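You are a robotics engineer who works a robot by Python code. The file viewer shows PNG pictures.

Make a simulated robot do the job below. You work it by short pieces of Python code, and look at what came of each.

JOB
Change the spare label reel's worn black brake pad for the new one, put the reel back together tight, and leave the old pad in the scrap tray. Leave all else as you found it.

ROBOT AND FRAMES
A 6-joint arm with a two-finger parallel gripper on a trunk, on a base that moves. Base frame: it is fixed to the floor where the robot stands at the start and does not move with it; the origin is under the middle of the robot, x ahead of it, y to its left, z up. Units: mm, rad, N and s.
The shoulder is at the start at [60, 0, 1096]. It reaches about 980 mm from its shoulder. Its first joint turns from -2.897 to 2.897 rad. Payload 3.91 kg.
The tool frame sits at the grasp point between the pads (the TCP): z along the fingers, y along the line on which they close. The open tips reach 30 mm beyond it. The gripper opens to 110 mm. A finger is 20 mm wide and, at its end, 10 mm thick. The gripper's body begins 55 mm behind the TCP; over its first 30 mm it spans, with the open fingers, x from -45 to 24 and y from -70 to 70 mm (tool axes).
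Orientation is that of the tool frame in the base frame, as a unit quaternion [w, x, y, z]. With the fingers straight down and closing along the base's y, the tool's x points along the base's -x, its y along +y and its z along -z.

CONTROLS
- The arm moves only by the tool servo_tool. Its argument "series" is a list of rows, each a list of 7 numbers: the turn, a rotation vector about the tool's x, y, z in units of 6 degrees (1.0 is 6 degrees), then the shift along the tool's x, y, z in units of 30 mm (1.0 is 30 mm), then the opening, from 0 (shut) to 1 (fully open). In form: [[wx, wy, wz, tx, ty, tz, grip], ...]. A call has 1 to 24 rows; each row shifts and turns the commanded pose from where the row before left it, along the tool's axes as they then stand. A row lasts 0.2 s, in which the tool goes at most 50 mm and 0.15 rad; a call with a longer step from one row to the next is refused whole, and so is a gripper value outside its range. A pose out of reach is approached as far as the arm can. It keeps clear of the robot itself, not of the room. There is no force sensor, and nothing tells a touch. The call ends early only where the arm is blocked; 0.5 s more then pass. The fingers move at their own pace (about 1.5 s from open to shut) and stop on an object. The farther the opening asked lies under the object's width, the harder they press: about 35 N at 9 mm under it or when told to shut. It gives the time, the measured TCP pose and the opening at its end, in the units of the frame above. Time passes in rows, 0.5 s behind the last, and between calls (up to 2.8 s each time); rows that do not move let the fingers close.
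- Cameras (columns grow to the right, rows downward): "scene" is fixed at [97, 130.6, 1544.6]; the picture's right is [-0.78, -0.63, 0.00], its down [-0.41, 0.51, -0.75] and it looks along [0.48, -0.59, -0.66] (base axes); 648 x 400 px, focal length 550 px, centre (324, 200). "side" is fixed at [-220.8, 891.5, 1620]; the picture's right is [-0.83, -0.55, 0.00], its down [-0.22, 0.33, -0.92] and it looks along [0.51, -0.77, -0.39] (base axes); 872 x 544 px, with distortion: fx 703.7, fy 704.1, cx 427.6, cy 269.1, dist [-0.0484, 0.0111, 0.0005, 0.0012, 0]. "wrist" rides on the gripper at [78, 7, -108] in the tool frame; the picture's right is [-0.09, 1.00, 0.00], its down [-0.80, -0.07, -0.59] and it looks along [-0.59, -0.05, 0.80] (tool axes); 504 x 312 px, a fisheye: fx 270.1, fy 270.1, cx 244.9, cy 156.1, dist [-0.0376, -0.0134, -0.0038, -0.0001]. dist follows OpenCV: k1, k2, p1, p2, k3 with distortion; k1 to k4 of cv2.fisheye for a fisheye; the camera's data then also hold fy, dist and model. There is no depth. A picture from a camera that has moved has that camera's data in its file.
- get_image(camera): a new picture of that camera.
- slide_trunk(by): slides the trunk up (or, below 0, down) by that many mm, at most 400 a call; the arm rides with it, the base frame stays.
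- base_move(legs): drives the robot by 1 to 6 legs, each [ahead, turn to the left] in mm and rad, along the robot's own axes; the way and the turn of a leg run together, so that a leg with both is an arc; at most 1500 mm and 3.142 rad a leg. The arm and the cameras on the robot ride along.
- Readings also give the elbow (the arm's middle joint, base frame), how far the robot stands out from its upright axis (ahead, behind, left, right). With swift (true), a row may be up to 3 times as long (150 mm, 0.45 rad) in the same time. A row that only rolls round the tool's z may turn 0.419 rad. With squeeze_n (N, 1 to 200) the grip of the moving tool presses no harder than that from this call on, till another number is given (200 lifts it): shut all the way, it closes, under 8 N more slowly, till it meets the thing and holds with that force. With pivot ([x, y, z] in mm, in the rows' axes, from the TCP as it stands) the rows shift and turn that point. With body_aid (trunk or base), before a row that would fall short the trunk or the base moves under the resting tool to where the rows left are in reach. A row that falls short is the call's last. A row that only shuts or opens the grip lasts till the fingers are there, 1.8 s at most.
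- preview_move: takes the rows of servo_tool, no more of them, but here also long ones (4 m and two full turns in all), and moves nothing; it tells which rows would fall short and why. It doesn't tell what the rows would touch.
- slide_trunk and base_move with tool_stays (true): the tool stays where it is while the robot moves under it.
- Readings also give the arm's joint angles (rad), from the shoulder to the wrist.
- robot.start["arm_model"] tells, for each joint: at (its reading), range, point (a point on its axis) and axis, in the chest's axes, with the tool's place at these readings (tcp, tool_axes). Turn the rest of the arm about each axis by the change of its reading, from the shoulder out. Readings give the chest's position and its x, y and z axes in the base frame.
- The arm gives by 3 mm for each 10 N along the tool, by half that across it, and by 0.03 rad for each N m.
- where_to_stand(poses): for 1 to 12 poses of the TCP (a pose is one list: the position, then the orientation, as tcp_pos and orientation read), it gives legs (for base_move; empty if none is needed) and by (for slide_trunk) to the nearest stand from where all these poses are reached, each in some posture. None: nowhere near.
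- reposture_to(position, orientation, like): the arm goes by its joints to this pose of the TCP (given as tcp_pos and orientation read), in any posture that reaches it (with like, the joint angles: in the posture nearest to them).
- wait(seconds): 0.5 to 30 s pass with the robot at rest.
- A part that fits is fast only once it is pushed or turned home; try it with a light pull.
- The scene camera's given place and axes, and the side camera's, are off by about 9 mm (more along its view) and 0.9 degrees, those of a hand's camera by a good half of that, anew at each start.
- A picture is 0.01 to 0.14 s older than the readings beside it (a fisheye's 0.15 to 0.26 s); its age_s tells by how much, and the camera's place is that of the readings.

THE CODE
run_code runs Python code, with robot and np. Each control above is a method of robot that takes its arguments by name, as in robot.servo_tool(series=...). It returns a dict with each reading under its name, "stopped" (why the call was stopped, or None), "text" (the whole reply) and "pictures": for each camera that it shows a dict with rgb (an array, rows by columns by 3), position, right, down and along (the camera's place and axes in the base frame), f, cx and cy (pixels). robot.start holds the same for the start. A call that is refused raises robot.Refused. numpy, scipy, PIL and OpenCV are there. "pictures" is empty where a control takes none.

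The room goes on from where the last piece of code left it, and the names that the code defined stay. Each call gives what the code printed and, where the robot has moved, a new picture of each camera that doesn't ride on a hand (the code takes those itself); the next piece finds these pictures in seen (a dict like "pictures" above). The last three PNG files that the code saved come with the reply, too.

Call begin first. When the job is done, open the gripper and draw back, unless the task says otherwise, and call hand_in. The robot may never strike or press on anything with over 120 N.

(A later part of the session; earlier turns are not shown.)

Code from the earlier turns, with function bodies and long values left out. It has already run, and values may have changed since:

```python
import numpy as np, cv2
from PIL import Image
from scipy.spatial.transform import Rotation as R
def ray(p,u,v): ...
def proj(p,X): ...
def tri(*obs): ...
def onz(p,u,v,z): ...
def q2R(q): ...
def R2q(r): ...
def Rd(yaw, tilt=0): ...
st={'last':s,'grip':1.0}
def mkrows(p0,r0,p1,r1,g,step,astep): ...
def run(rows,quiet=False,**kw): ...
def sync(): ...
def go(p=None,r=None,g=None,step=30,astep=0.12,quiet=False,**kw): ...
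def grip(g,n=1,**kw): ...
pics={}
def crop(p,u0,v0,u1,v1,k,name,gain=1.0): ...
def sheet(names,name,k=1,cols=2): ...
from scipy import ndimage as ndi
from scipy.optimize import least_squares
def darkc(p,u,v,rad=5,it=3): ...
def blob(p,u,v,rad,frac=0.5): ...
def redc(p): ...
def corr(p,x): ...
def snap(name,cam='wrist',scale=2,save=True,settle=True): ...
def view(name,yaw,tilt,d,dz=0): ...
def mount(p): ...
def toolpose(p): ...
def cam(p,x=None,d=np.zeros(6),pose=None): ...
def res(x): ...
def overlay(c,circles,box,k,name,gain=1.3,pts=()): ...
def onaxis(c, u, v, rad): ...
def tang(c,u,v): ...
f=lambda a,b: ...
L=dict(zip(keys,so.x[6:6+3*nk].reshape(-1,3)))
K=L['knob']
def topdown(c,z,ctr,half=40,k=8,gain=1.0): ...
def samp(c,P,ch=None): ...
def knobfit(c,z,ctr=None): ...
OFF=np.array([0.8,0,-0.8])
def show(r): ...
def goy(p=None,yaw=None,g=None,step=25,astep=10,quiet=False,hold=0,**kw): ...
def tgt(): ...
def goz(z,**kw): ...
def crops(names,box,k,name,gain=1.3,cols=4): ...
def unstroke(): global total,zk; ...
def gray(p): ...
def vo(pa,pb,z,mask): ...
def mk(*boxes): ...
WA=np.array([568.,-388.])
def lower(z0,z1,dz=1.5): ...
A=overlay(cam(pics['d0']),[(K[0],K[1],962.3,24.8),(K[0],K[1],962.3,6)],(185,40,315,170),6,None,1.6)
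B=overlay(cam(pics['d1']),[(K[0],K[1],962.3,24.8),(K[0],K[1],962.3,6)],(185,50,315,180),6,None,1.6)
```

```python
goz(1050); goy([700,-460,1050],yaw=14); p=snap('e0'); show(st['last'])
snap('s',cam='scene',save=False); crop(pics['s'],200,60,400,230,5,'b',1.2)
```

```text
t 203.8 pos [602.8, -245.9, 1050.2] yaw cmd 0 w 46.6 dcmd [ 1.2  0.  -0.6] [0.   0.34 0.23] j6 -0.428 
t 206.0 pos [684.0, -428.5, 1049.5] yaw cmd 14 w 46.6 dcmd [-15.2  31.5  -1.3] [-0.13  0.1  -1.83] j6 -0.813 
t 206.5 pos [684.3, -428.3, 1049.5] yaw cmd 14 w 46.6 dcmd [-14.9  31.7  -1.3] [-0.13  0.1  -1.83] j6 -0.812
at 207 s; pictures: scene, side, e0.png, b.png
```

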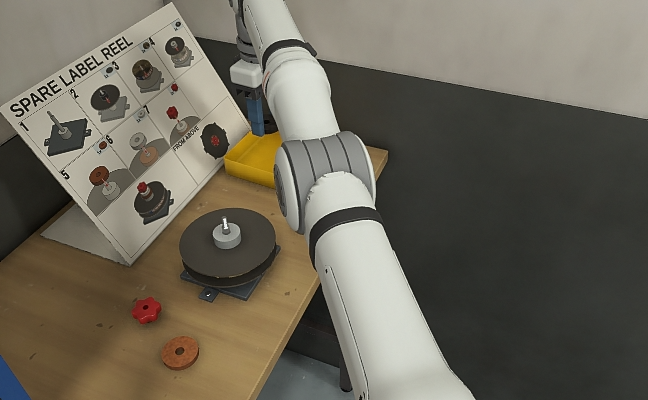

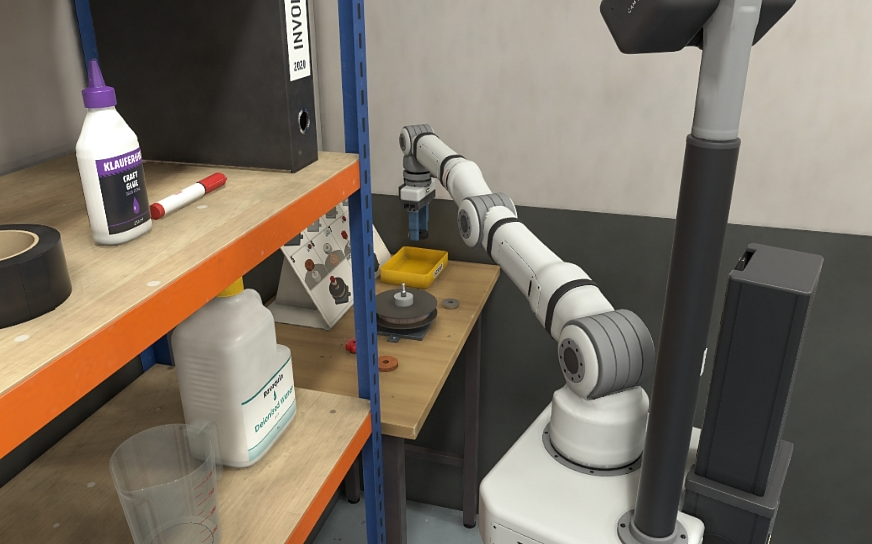

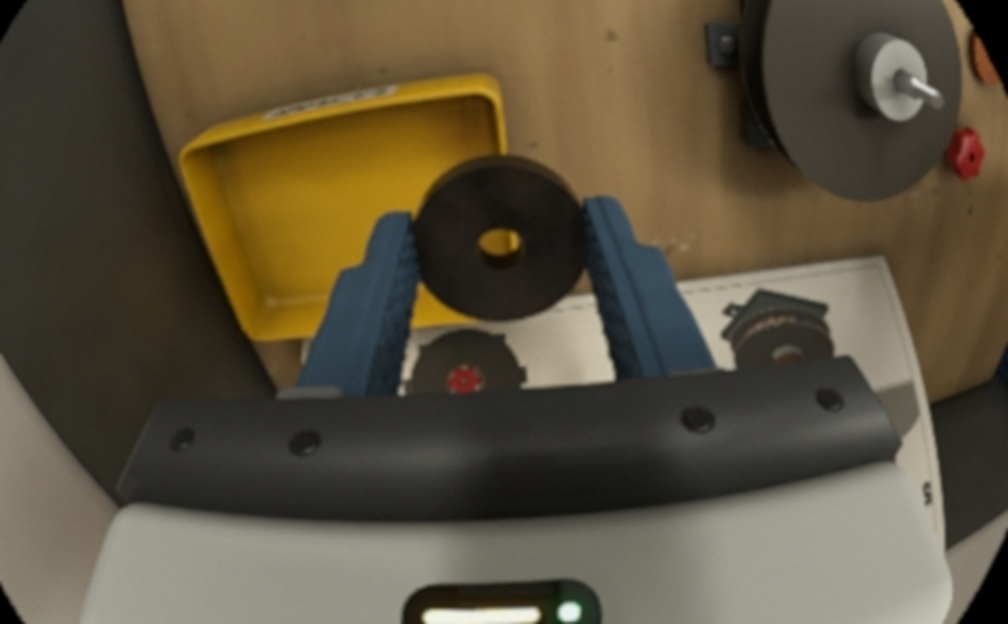

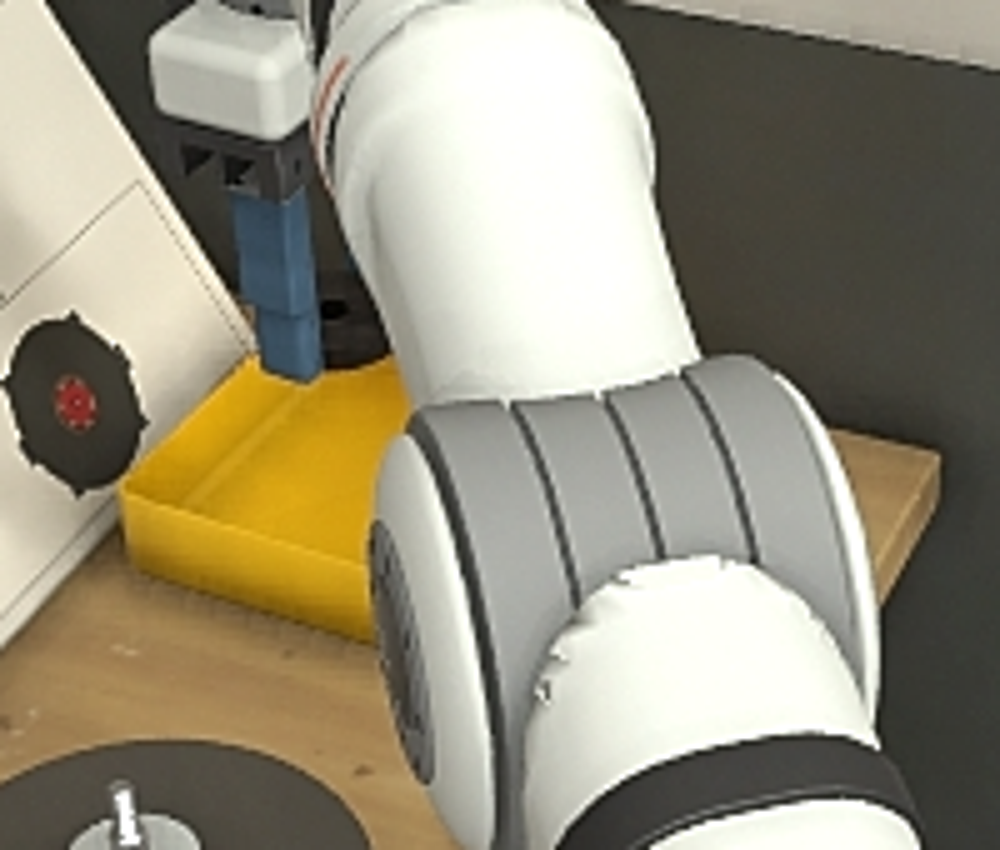

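```python
print(st['last']['text'])
c=cam(pics['e0'])
for u,v in [(500,76),(181,155),(248,340)]: print(onz(c,u/2,v/2,914))
for u,v in [(265,303),(222,175)]: print('floor',onz(c,u/2,v/2,883))
sync(); st['cp']=st['cp']-OFF; st['yaw']=12.2
for P,tl in [([712,-474,918],-10),([712,-474,918],-14),([712,-474,985],-14),([720,-482,918],-16),([720,-482,985],-16)]:
    rows=mkrows(st['cp'],st['cR'],[660,-415,1010],Rd(-36,-8),0.0,30,0.1)+mkrows(np.array([660,-415,1010.]),Rd(-36,-8),P,Rd(-36,tl),0.0,30,0.1)
    print(P,tl,robot.preview_move(series=rows)['text'])
```

```text
time_s: 207.1
tcp_pos: [684.3, -428.2, 1049.5]
orientation: [-0.001, -0.106, 0.994, -0.001]
width: 46.6
joint angles: [0.602, 1.278, 0.0, 0.182, -0.002, 1.682, -0.812]
elbow: [387.4, -221.4, 1176.2]
trunk travel left (down, up): [-521.0, 89.0]
robot x, y, heading: [3.2, 1.6, -0.001]
stands out: [739.0, 260.0, 263.0, 488.0]
chest position: [-0.2, 0.2, 1097.3]
chest axes: [[1.0, 0.0001, -0.0002], [-0.0001, 1.0, 0.0], [0.0002, 0.0, 1.0]]
[ 659.3 -429.9  914. ]
[ 708. -595.  914.]
[ 832.9 -568.3  914. ]
floor [ 825.8 -565.8  883. ]
floor [ 733.4 -585.8  883. ]
[712, -474, 918] -10 every row is in reach
[712, -474, 918] -14 every row is in reach
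[712, -474, 985] -14 every row is in reach
[720, -482, 918] -16 every row is in reach
[720, -482, 985] -16 every row is in reach
at 207 s; pictures: scene, side
```

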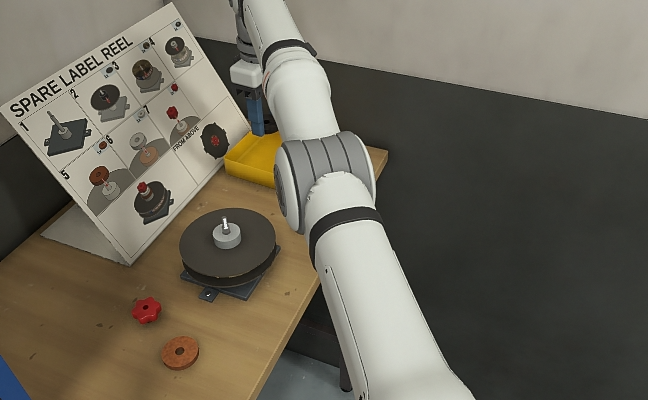

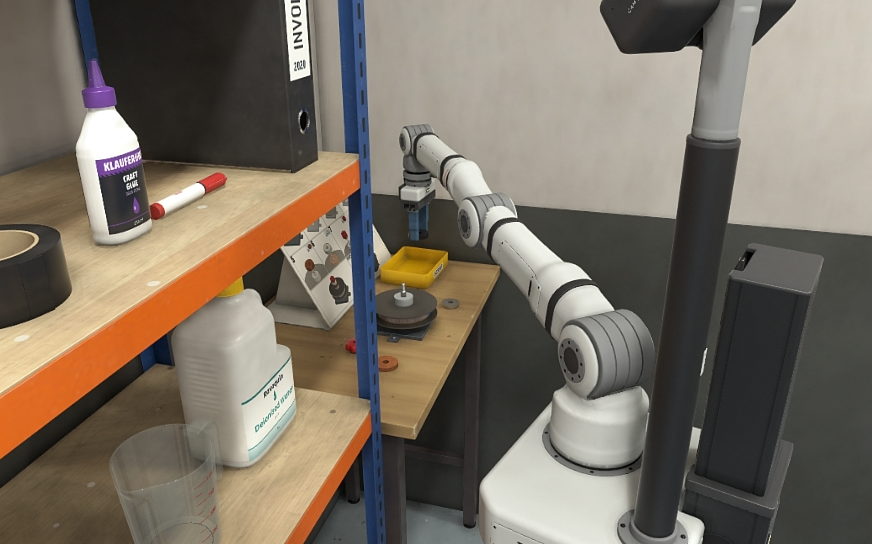

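```python
def gochk(P,rr,**kw):
    rows=mkrows(st['cp'],st['cR'],np.array(P,float)-OFF,rr,st['grip'],kw.get('step',20),0.08)
    t=robot.preview_move(series=rows)['text']
    if 'every row' not in t: print(t); return None
    return run(rows)
RT=Rd(-12,-15)
gochk([665,-420,1020],Rd(-5,-8))
gochk([724,-480,975],RT)
p=snap('e1'); show(st['last'])
```

```text
t 208.5 pos [666.1, -418.9, 1020.1] yaw cmd 12.2 w 46.6 dcmd [ 1.9  1.1 -0.7] [-0.1  -0.15 -0.29] j6 -0.562 
t 209.9 pos [724.0, -478.3, 976.1] yaw cmd 12.2 w 46.6 dcmd [0.8 1.7 0.3] [ 0.09 -0.03 -0.14] j6 -0.454 
t 210.4 pos [723.9, -478.1, 975.8] yaw cmd 12.2 w 46.6 dcmd [ 0.7  1.9 -0. ] [ 0.1   0.08 -0.15] j6 -0.454
at 210 s; pictures: scene, side, e1.png
```

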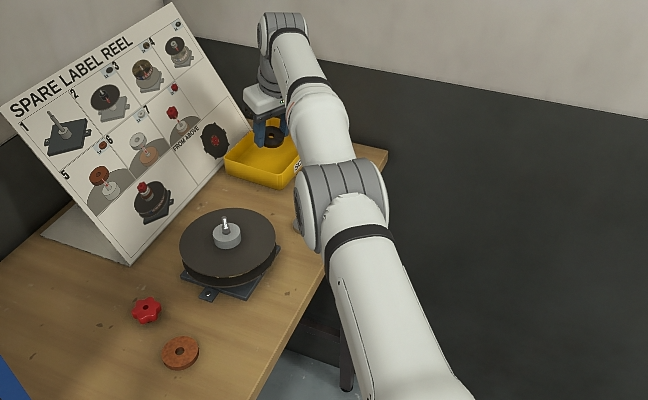

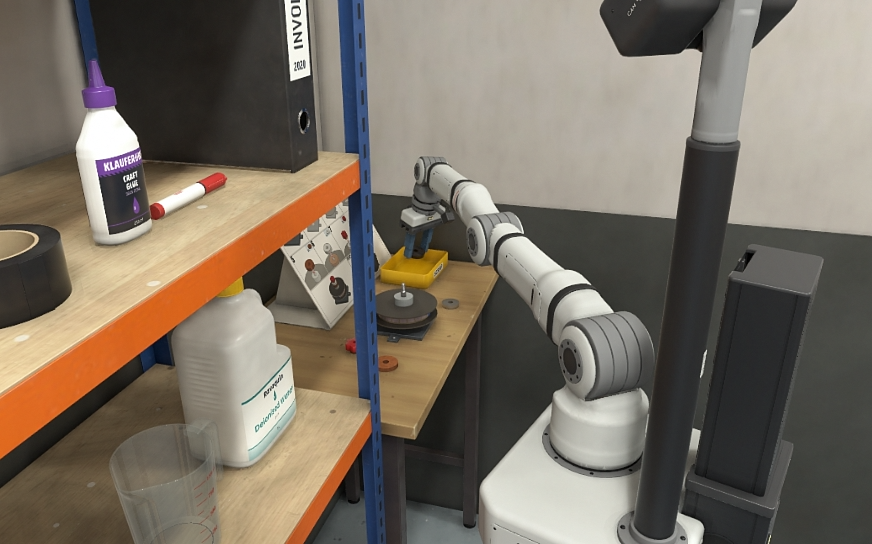

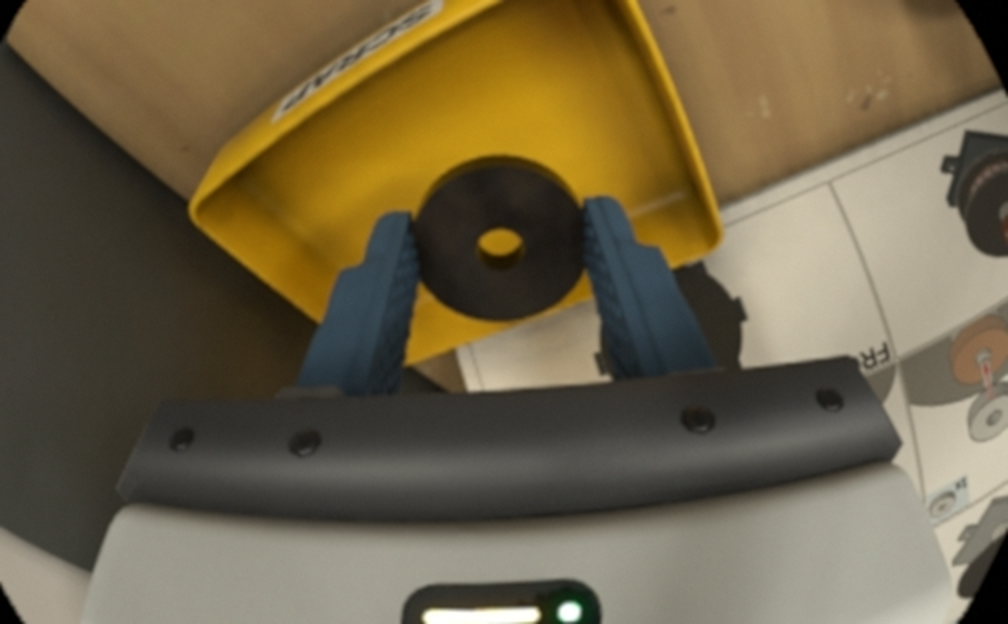

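```python
gochk([724,-480,930],RT,step=12)
for z in (923,920.5,918.5,917): gochk([724,-480,z],RT,step=4)
snap('e2',save=False)
grip(52/110); grip(60/110); snap('e3',save=False)
gochk([724,-480,975],RT,step=12); snap('e4',save=False)
sheet(['e2','e3','e4'],'a',1.5)
```

```text
t 211.6 pos [723.4, -478.5, 930.7] yaw cmd 12.2 w 46.6 dcmd [ 0.2  1.5 -0.1] [ 0.09 -0.03 -0.14] j6 -0.475 
t 212.4 pos [724.1, -477.9, 922.4] yaw cmd 12.2 w 46.6 dcmd [ 0.9  2.1 -1.4] [ 0.1   0.08 -0.15] j6 -0.476 
t 212.9 pos [723.5, -478.7, 920.9] yaw cmd 12.2 w 46.6 dcmd [ 0.3  1.3 -0.4] [ 0.1   0.08 -0.15] j6 -0.476 
t 213.3 pos [723.9, -477.9, 919.5] yaw cmd 12.2 w 46.6 dcmd [0.7 2.1 0.2] [ 0.1   0.08 -0.15] j6 -0.476 
t 213.8 pos [723.2, -479.0, 919.0] yaw cmd 12.2 w 46.6 dcmd [0.  1.  1.2] [ 0.1   0.08 -0.15] j6 -0.476 
t 215.0 pos [725.1, -477.4, 918.2] yaw cmd 12.2 w 51.6 dcmd [1.9 2.6 0.4] [ 0.1   0.08 -0.15] j6 -0.476 
t 215.6 pos [722.7, -478.7, 919.1] yaw cmd 12.2 w 59.8 dcmd [-0.5  1.3  1.3] [ 0.1   0.08 -0.15] j6 -0.478 
t 217.5 pos [724.0, -477.0, 975.9] yaw cmd 12.2 w 59.8 dcmd [0.8 3.  0.1] [-0.02 -0.02 -0.16] j6 -0.456
at 218 s; pictures: scene, side, a.png
```

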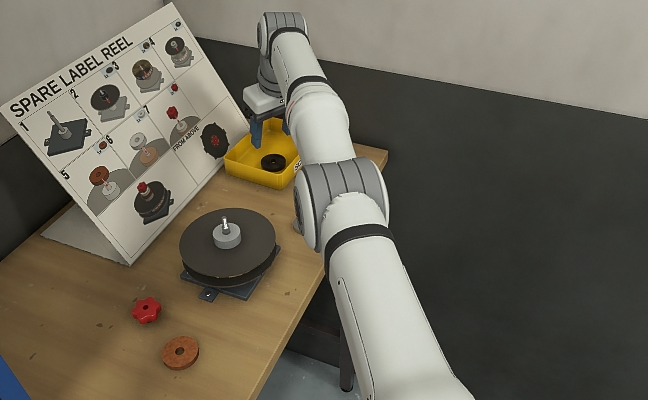

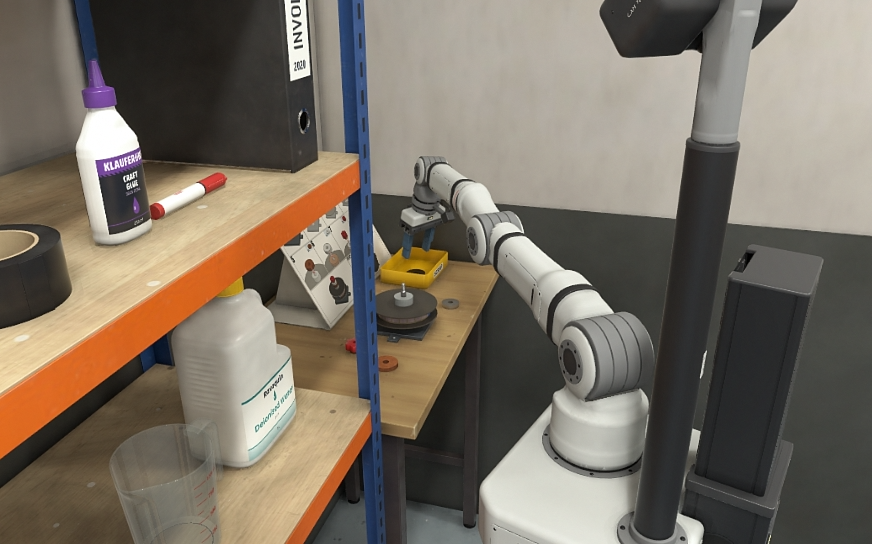

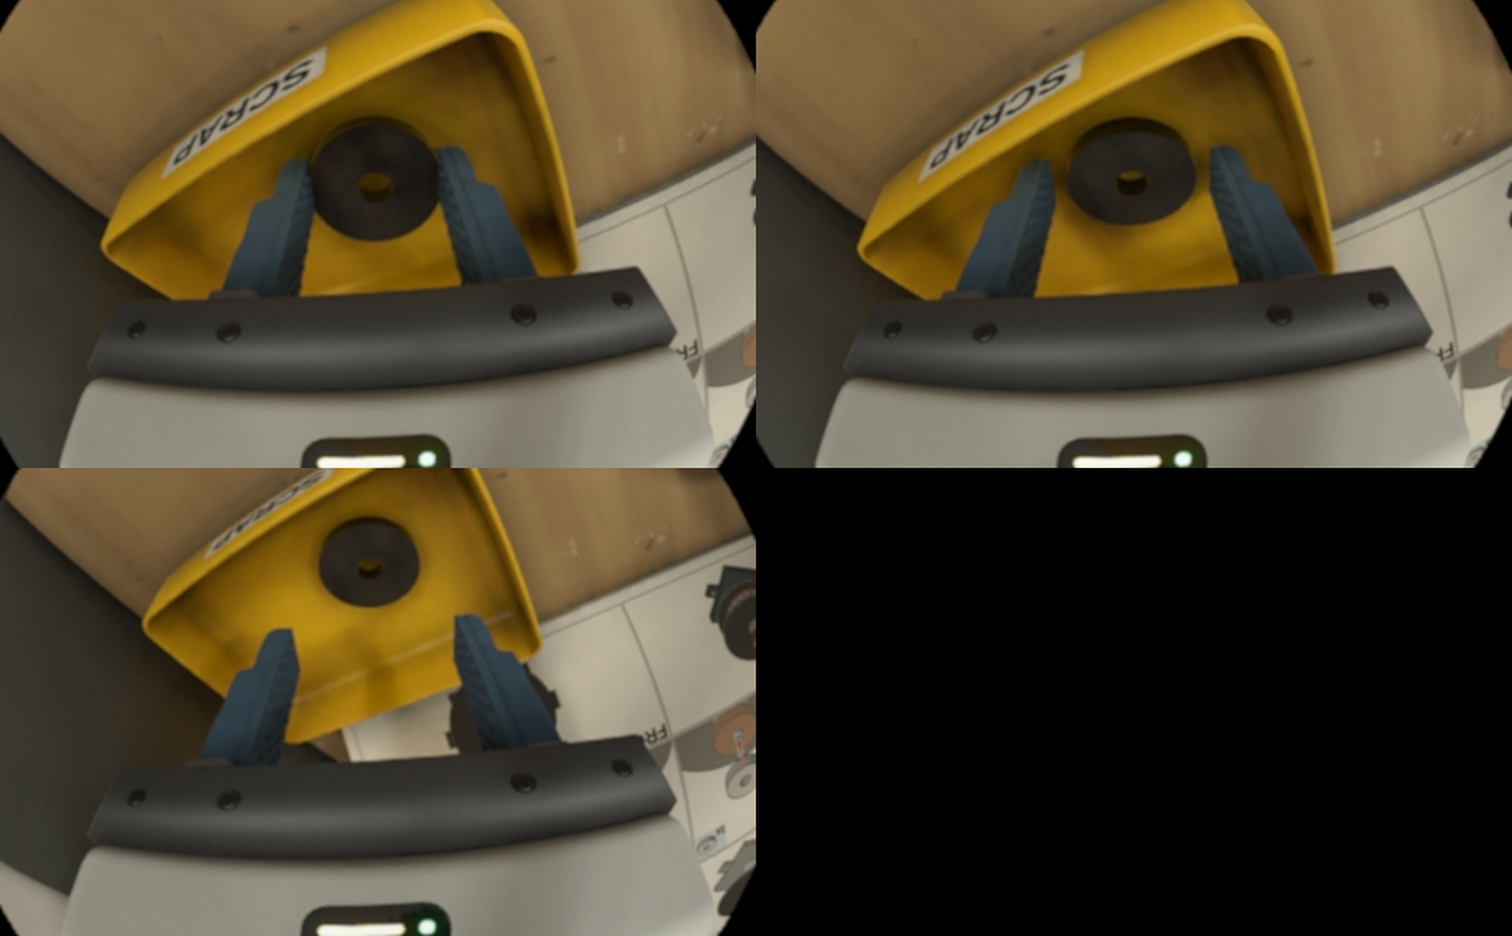

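```python
gochk([670,-420,1040],Rd(-5,-10))
gochk([590,-290,1070],Rd(15,-20)); grip(1.0)
view('t5',35,-50,70); view('t6',35,-55,25,-14)
crop(pics['t6'],170,20,330,170,7,'a',1.2)
view('t7',35,-50,90)
gochk([600,-270,1090],Rd(18,-40))
gochk([660,-290,1085],Rd(18,-45)); p=snap('card',save=False)
Image.fromarray(p['rgb'][:210][::-1,::-1]).resize((1764,735),Image.BICUBIC).save('b.png')
```

```text
t 219.7 pos [669.9, -418.1, 1043.2] yaw cmd 12.2 w 59.8 dcmd [0.7 1.9 2.4] [-0.14  0.13  0.04] j6 -0.571 
t 221.8 pos [588.6, -289.0, 1072.4] yaw cmd 12.2 w 59.8 dcmd [-0.6  1.   1.6] [ 0.02 -0.1   0.17] j6 -1.079 
t 223.0 pos [589.1, -288.1, 1072.2] yaw cmd 12.2 w 109.5 dcmd [-0.1  1.9  1.4] [0.01 0.15 0.05] j6 -1.077 
t 224.9 pos [557.5, -274.4, 1039.6] yaw cmd 12.2 w 109.5 dcmd [-1.   2.3  1.5] [ 0.37 -0.11 -0.18] j6 -2.199 
t 226.4 pos [584.7, -255.5, 994.7] yaw cmd 12.2 w 109.5 dcmd [-0.9  2.2  1.2] [-0.06  0.02  0.14] j6 -2.367 
t 228.1 pos [545.1, -286.2, 1052.3] yaw cmd 12.2 w 109.5 dcmd [-0.8 -0.7  1.3] [ 0.15 -0.07 -0.01] j6 -2.185 
t 230.1 pos [600.1, -268.7, 1092.3] yaw cmd 12.2 w 109.5 dcmd [0.9 1.3 1.5] [-0.11  0.07  0.09] j6 -1.627 
t 231.3 pos [660.5, -289.1, 1086.9] yaw cmd 12.2 w 109.5 dcmd [1.3 0.9 1.1] [0.14 0.15 0.24] j6 -1.662
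at 232 s; pictures: scene, side, a.png, b.png
```

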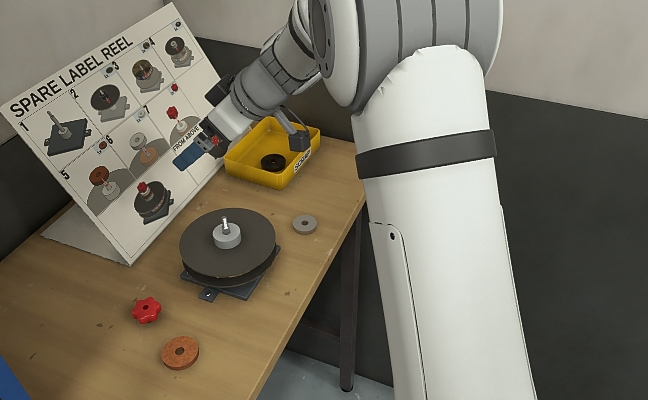

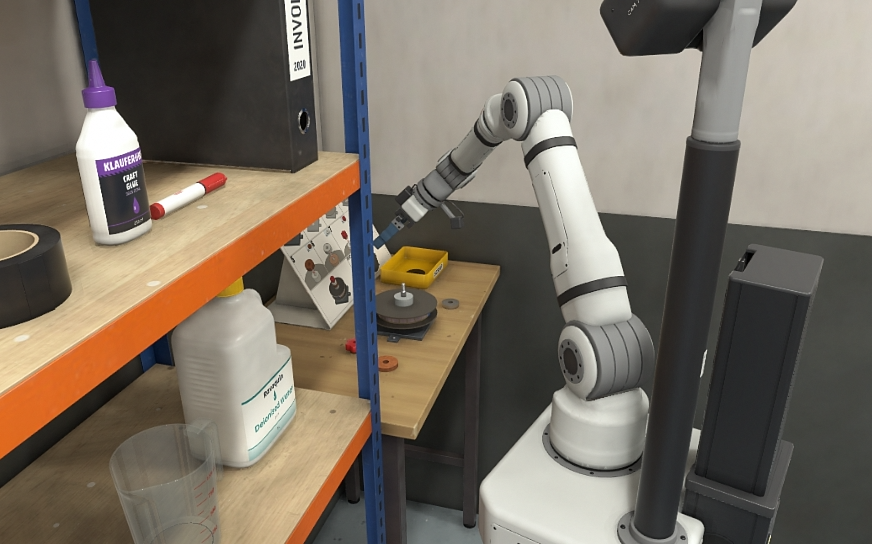

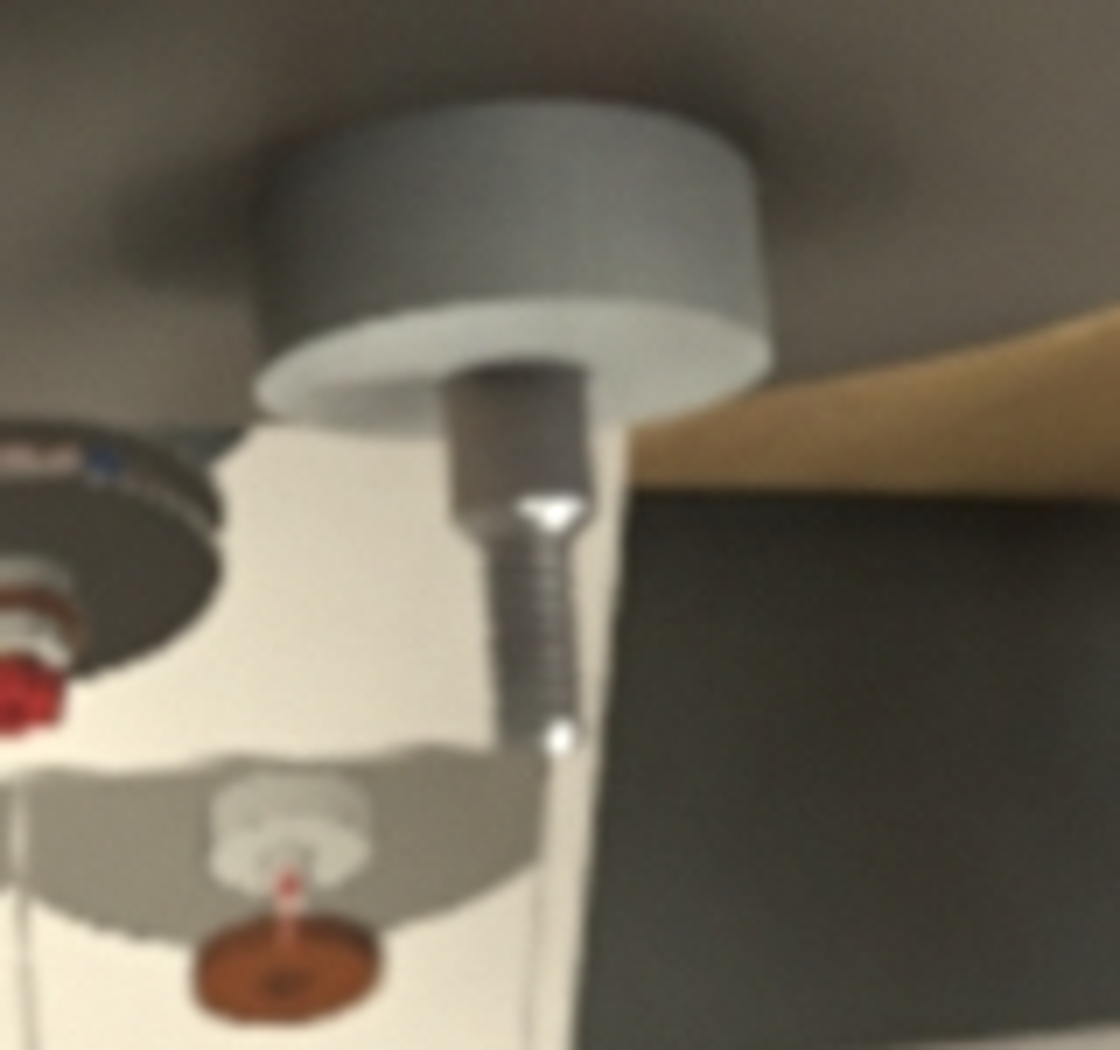

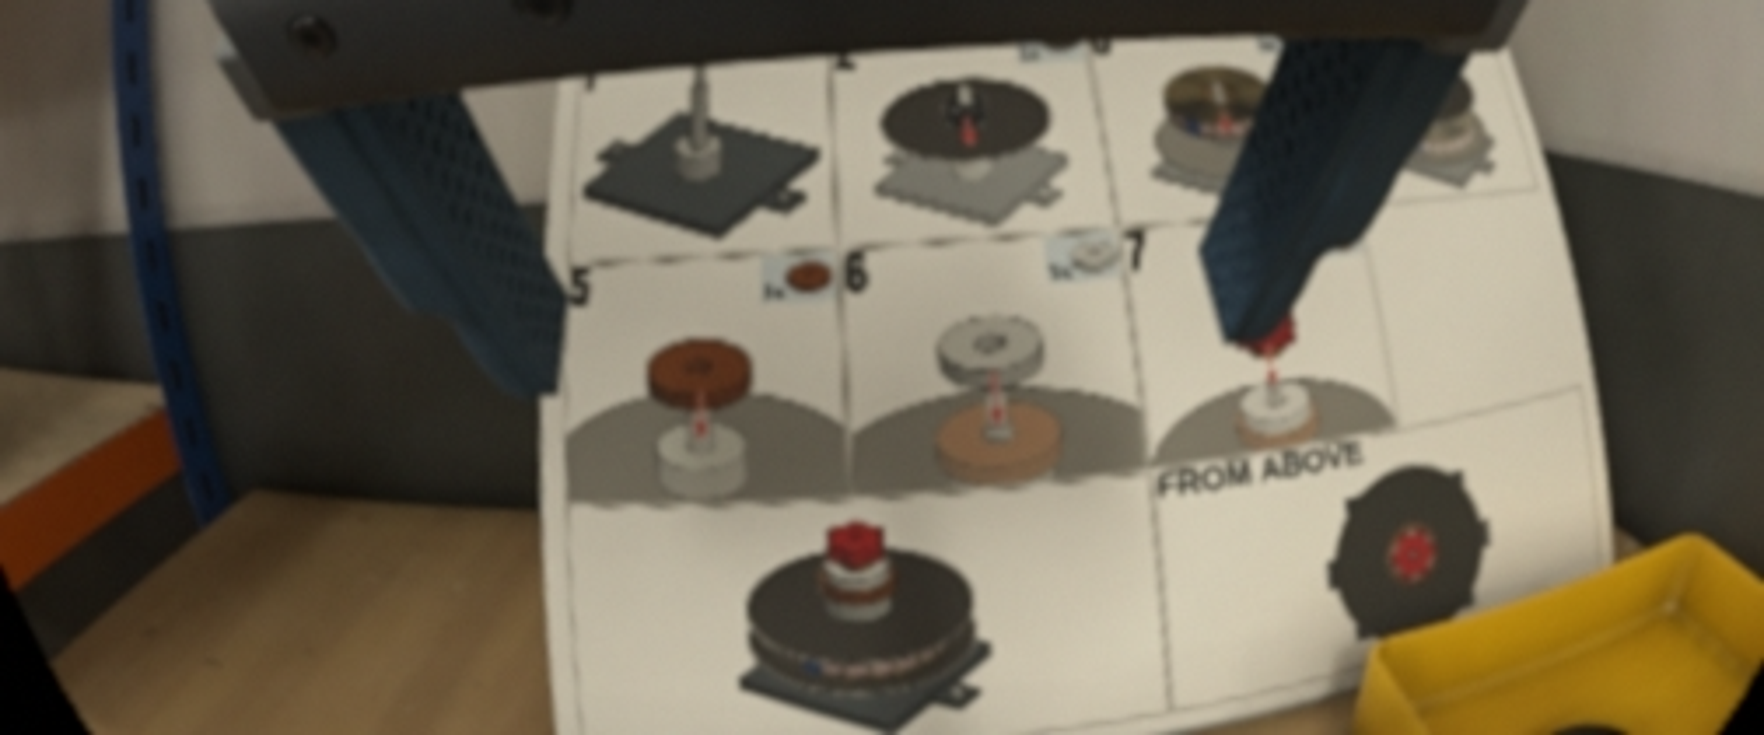

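```python
c6=cam(pics['t6']); f6=lambda a,b:(170+a/7-.5,20+b/7-.5)
for n,u,v,rad in [('disc',540,100,21.3),('hubtop',540,300,21.3),('shaft top',525,497,6),('stud',530,535,4),('tip',535,757,3.5)]: print(n,onaxis(c6,*f6(u,v),rad))
print([tang(c6,*f6(*q)) for q in [(447,450),(590,440),(488,600),(575,600),(256,390),(773,355)]])
gochk([590,-250,1085],Rd(10,-25))
gochk([570,-200,1070],Rd(0)); st['yaw']=0
hist=[]
def rec():
    r=st['last']; hist.append(np.r_[np.array(r['tcp_pos'])-tgt(),(q2R(r['orientation'])*st['cR'].inv()).as_rotvec()])
def anchor(rot=True):
    m=np.mean(hist,0); print('anchor',m[:3].round(2),np.degrees(m[3:]).round(2),'sd',np.std(hist,0)[:3].round(2),len(hist))
    st['cp']=st['cp']+m[:3]
    if rot: st['cR']=R.from_rotvec(m[3:])*st['cR']
    hist.clear()
rec()
NP=L['pad'][:2].copy()
for P in ([550,-140,1060],[*NP,1050],[*NP,1025],[*NP,1000],[*NP,980],[*NP,960]):
    goy(P,g=70/110,quiet=True); rec()
anchor()
goy([*NP,945]); p=snap('n0',save=False); show(st['last'])
overlay(cam(p),[(NP[0],NP[1],889.5,24.8),(NP[0],NP[1],889.5,6.3)],(185,40,315,170),7,'a',1.2);
```

```text
disc 937.3
hubtop 953.5
shaft top 964.9
stud 967.5
tip 985.2
[-6.0, 5.7, -3.5, 3.4, -21.3, 21.2]
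t 233.3 pos [589.2, -249.5, 1086.0] yaw cmd 12.2 w 109.5 dcmd [-0.   0.5  0.2] [ 0.26 -0.15  0.05] j6 -1.026 
t 234.9 pos [569.0, -198.5, 1073.8] yaw cmd 12.2 w 109.5 dcmd [-0.2  1.5  3. ] [-0.23 -0.   -0.  ] j6 -0.368 
anchor [-1.14  1.62  2.57] [0.05 0.25 0.02] sd [0.49 0.62 0.86] 7
t 240.2 pos [532.0, -82.9, 946.0] yaw cmd 0 w 69.6 dcmd [ 0.5 -0.7  0.2] [ 0.11 -0.23 -0.11] j6 -0.178 
t 240.7 pos [532.0, -82.8, 945.6] yaw cmd 0 w 69.6 dcmd [ 0.5 -0.6 -0.2] [ 0.11 -0.23 -0.11] j6 -0.178
at 241 s; pictures: scene, side, a.png
```

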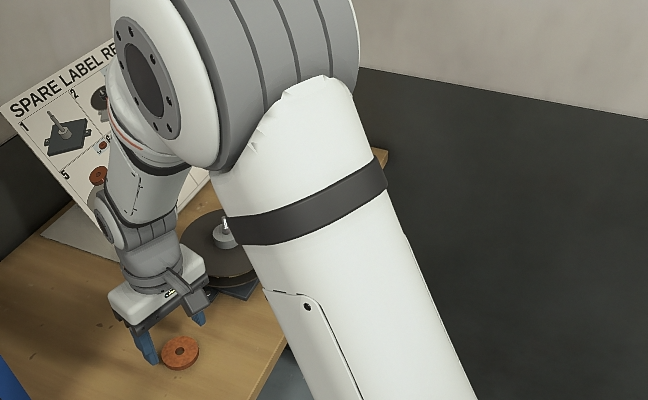

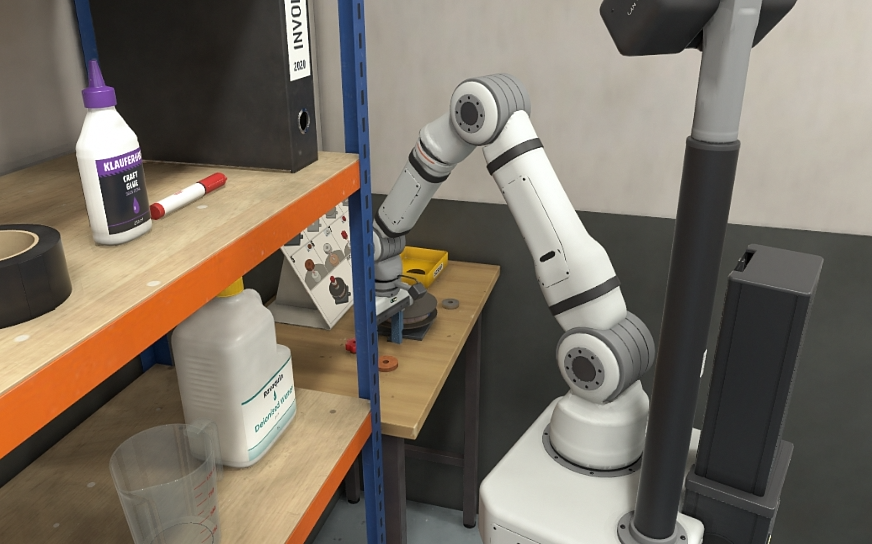

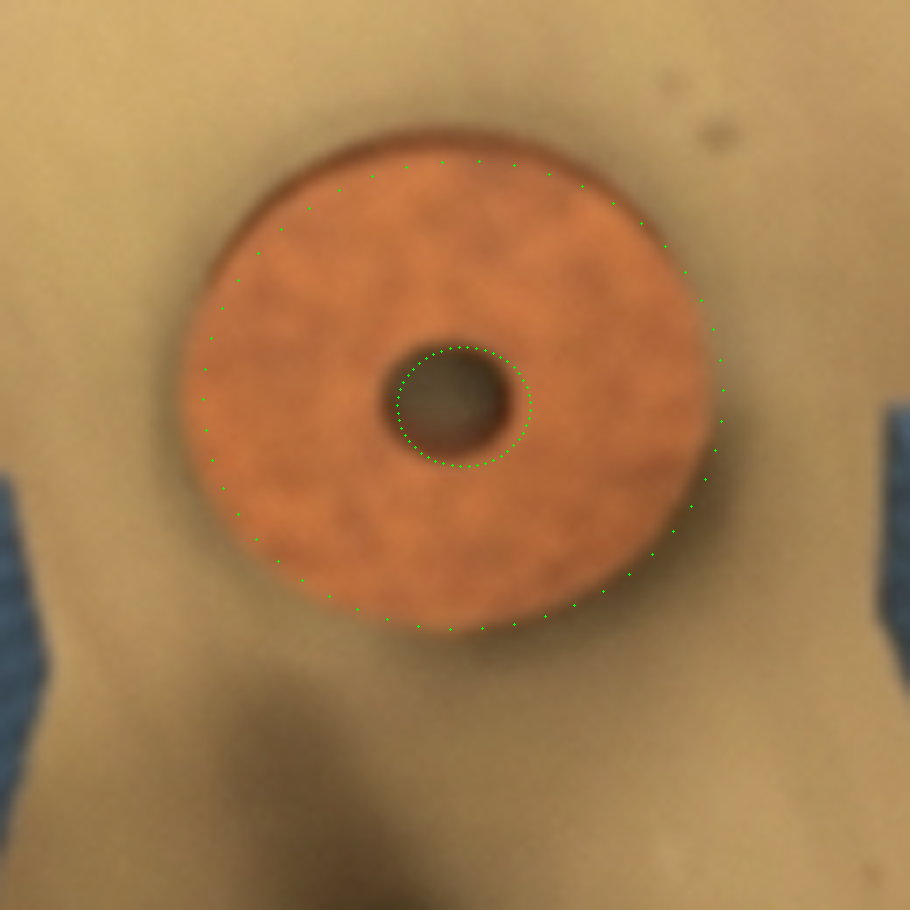

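```python
def circfit(c,ctr,z,rad,angs,win=3.5,sign=0,it=3,fixr=False):
    ctr=np.array(ctr[:2],float); a0=np.arctan2(ctr[1]-c['position'][1],ctr[0]-c['position'][0]); r0=rad
    for _ in range(it):
        th=a0+np.radians(angs); rs=np.arange(r0-win,r0+win,0.1); pts=[]
        for t in th:
            v=samp(c,np.stack([ctr[0]+rs*np.cos(t),ctr[1]+rs*np.sin(t),z+0*rs],1))
            g=ndi.gaussian_filter1d(v,5,axis=0,order=1,mode='nearest')
            m=np.linalg.norm(g,axis=1) if sign==0 else sign*g.sum(1)
            r_=rs[m.argmax()]; pts.append(ctr+r_*np.array([np.cos(t),np.sin(t)]))
        pts=np.array(pts)
        fn=lambda x:np.linalg.norm(pts-x[:2],axis=1)-(rad if fixr else x[2])
        so_=least_squares(fn,[*ctr,r0],loss='cauchy',f_scale=0.3); ctr=so_.x[:2]; r0=rad if fixr else so_.x[2]
    return ctr.round(2),round(float(r0),2),round(float(np.median(abs(fn(so_.x)))),2)
def rel(p,X): # offset of X from the TCP in base x,y using the picture's own pose
    t,Rt=p['tp']; return (np.array(X[:2])-t[:2]).round(2)
p=pics['n0'];c=cam(p)
o1=circfit(c,NP,889.5,25,np.arange(-110,111,6)); o2=circfit(c,NP,889.5,6.3,np.arange(0,360,12),2.5,1)
print(o1,o2,rel(p,o1[0]),rel(p,o2[0]))
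NP=tgt()[:2]+rel(p,o2[0]); print(NP)
goy([*NP,920],step=8); goy([*NP,912.2],step=3); p=snap('n1',save=False); show(st['last']); c=cam(p)
o1=circfit(c,NP,889.5,25,np.arange(-110,111,6)); o2=circfit(c,NP,889.5,6.3,np.arange(0,360,12),2.5,1)
print(o1,o2,rel(p,o1[0]),rel(p,o2[0]))
crops(['d1','n1'],(175,50,325,180),5,'a')
```

```text
(array([531.64, -83.74]), 25.05, 0.09) (array([531.54, -83.77]), 6.29, 0.03) [ 0.22 -0.17] [ 0.12 -0.2 ]
[532.37939372 -82.39252521]
t 241.8 pos [531.7, -82.3, 920.4] yaw cmd 0 w 69.6 dcmd [ 0.1  0.1 -0.4] [ 0.11 -0.11 -0.11] j6 -0.18 
t 242.7 pos [532.9, -83.1, 912.0] yaw cmd 0 w 69.6 dcmd [ 1.3 -0.7 -1. ] [ 0.11 -0.23 -0.11] j6 -0.18 
t 243.2 pos [532.8, -83.0, 912.1] yaw cmd 0 w 69.6 dcmd [ 1.2 -0.6 -0.9] [ 0.11 -0.23 -0.11] j6 -0.18 
(array([532.03, -82.93]), 25.08, 0.1) (array([532.07, -82.96]), 6.33, 0.05) [-0.51  0.3 ] [-0.47  0.27]
at 243 s; pictures: scene, side, a.png
```

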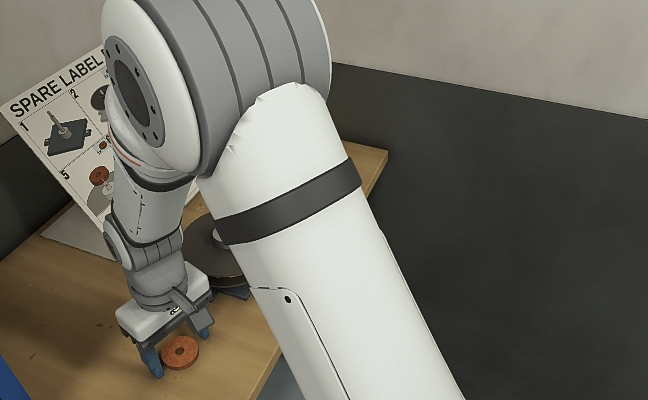

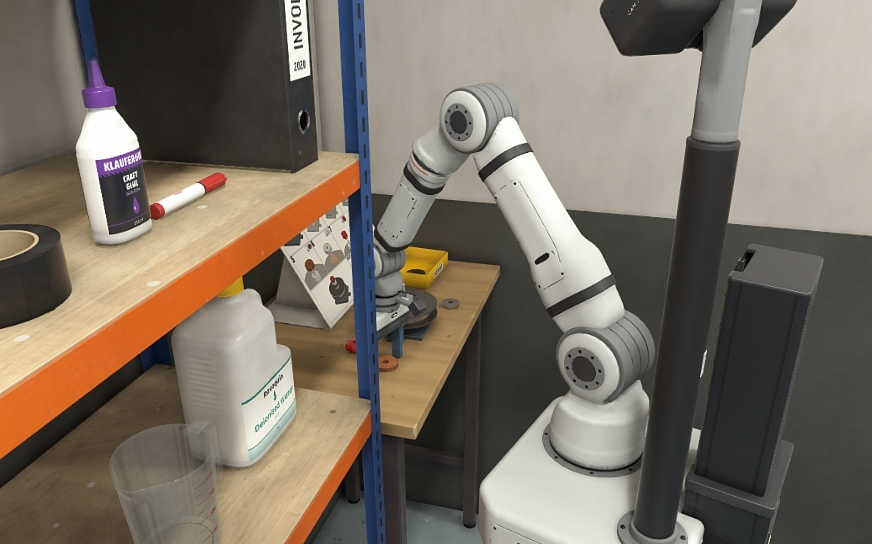

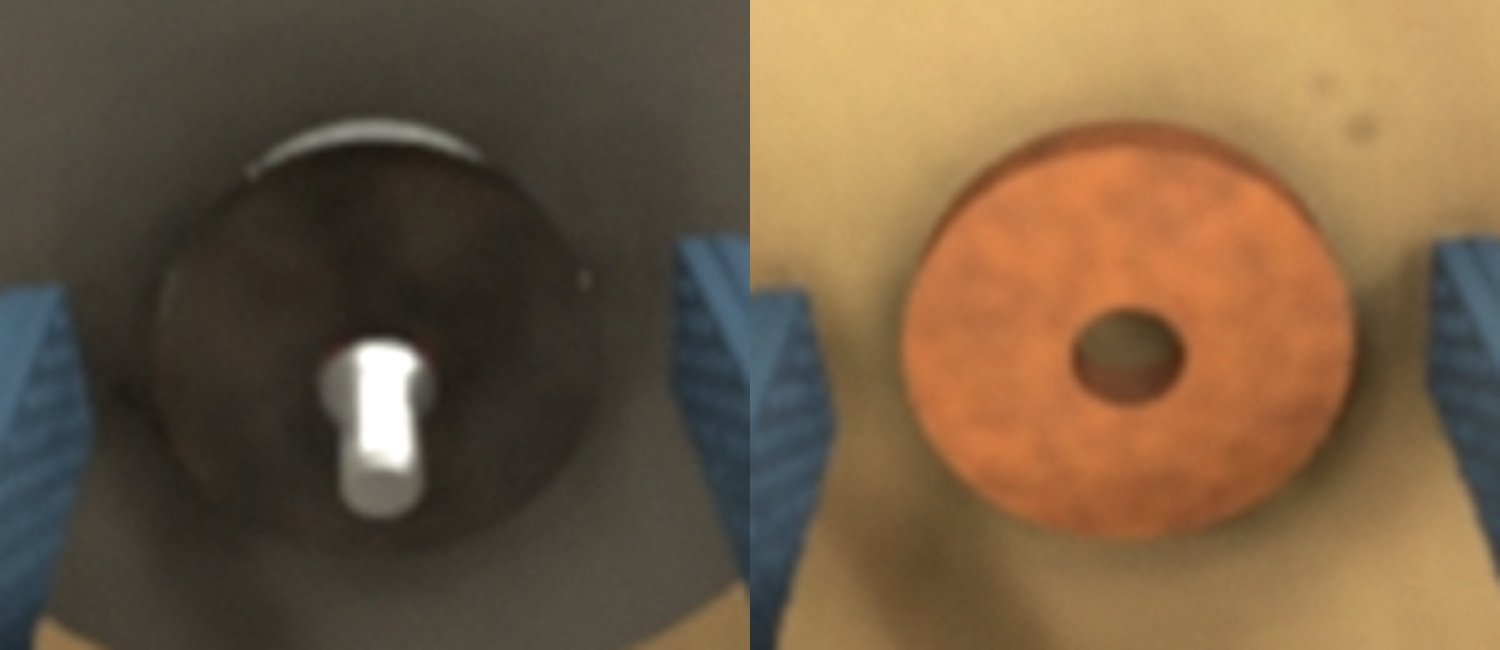

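```python
grip(0.0); snap('n2',save=False)
goz(930,step=6); goz(1040); snap('n3',save=False)
def ncam(p,yaw=0): return cam(p,pose=(np.zeros(3),Rd(yaw)))
for n in ('n2','n3'):
    c=ncam(pics[n]); print(n,circfit(c,[0,0],-22.7,25,np.r_[-50:51:5,130:231:5],1.2),circfit(c,[0,0],-22.7,6.3,np.arange(0,360,12),2,1))
hist.clear()
goy([K[0],K[1],1040]); rec(); goz(1030); rec(); goz(1022,step=4); p=snap('n4',save=False); rec(); show(st['last'])
def hubfit(p,zt):
    c=ncam(p)
    a=circfit(c,[0,0],953.5-zt,21.3,np.arange(125,236,4),1.5,-1,fixr=True)
    b=circfit(c,[0,0],937.2-zt,75,np.r_[45:130:3,230:316:3],5)
    return a,b
for n in ('n4','d5','d4','d1','a1','a4'): print(n,pics[n]['tp'][0].round(1) if 'tp' in pics[n] else '',hubfit(pics[n],cam(pics[n])['tp'][0][2]))
A=overlay(ncam(p),[(0,0,953.5-1022,21.3),(0,0,937.2-1022,21.3),(0,0,-22.7,6.3),(0,0,-22.7,25),(0,0,937.2-1022,75),(0,0,985-1022,3.5)],(140,0,360,190),6,'a',1.2)
```

```text
t 244.5 pos [532.6, -83.6, 912.1] yaw cmd 0 w 46.8 dcmd [ 1.  -1.2 -0.9] [ 0.11 -0.23 -0.11] j6 -0.182 
t 245.9 pos [531.0, -82.7, 930.1] yaw cmd 0 w 46.8 dcmd [-0.6 -0.3 -0.7] [ 0.11 -0.23 -0.11] j6 -0.18 
t 247.4 pos [532.2, -82.5, 1040.9] yaw cmd 0 w 46.8 dcmd [ 0.6 -0.1  0.1] [ 0.11 -0.23 -0.11] j6 -0.178 
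n2 (array([-0.55, -0.2 ]), 25.02, 0.09) (array([-0.54, -0.15]), 6.36, 0.01)
n3 (array([-0.66, -0.15]), 24.92, 0.11) (array([-0.36, -0.17]), 6.28, 0.17)
t 249.9 pos [602.4, -245.3, 1039.2] yaw cmd 0 w 46.8 dcmd [ 0.8  0.6 -1.6] [ 0.23 -0.11 -0.11] j6 -0.429 
t 250.4 pos [602.4, -246.9, 1030.9] yaw cmd 0 w 46.8 dcmd [ 0.8 -1.   0.1] [ 0.11 -0.23 -0.11] j6 -0.429 
t 251.2 pos [601.7, -245.8, 1022.4] yaw cmd 0 w 46.8 dcmd [ 0.1  0.1 -0.4] [ 0.23 -0.11 -0.11] j6 -0.429 
t 251.7 pos [601.7, -245.8, 1022.9] yaw cmd 0 w 46.8 dcmd [0.1 0.1 0.1] [ 0.11 -0.23 -0.11] j6 -0.429 
n4  ((array([ 0.08, -0.17]), 21.3, 0.09), (array([ 0.02, -0.19]), 75.33, 0.1))
d5  ((array([ 0.92, -0.8 ]), 21.3, 0.09), (array([ 1.27, -0.81]), 75.32, 0.1))
d4  ((array([-1.22,  1.22]), 21.3, 0.52), (array([ 0.19, -0.34]), 74.84, 0.1))
d1 [ 601.3 -246.8  984.4] ((array([ 0.55, -0.2 ]), 21.3, 0.32), (array([ 1.7 , -0.04]), 75.48, 0.11))
a1 [ 601.7 -245.8  993.9] ((array([-0.49, -1.53]), 21.3, 0.38), (array([ 0.94, -0.51]), 75.13, 0.1))
a4  ((array([ 0.6 , -1.78]), 21.3, 0.44), (array([ 0.49, -0.66]), 75.0, 0.09))
at 252 s; pictures: scene, side, a.png
```

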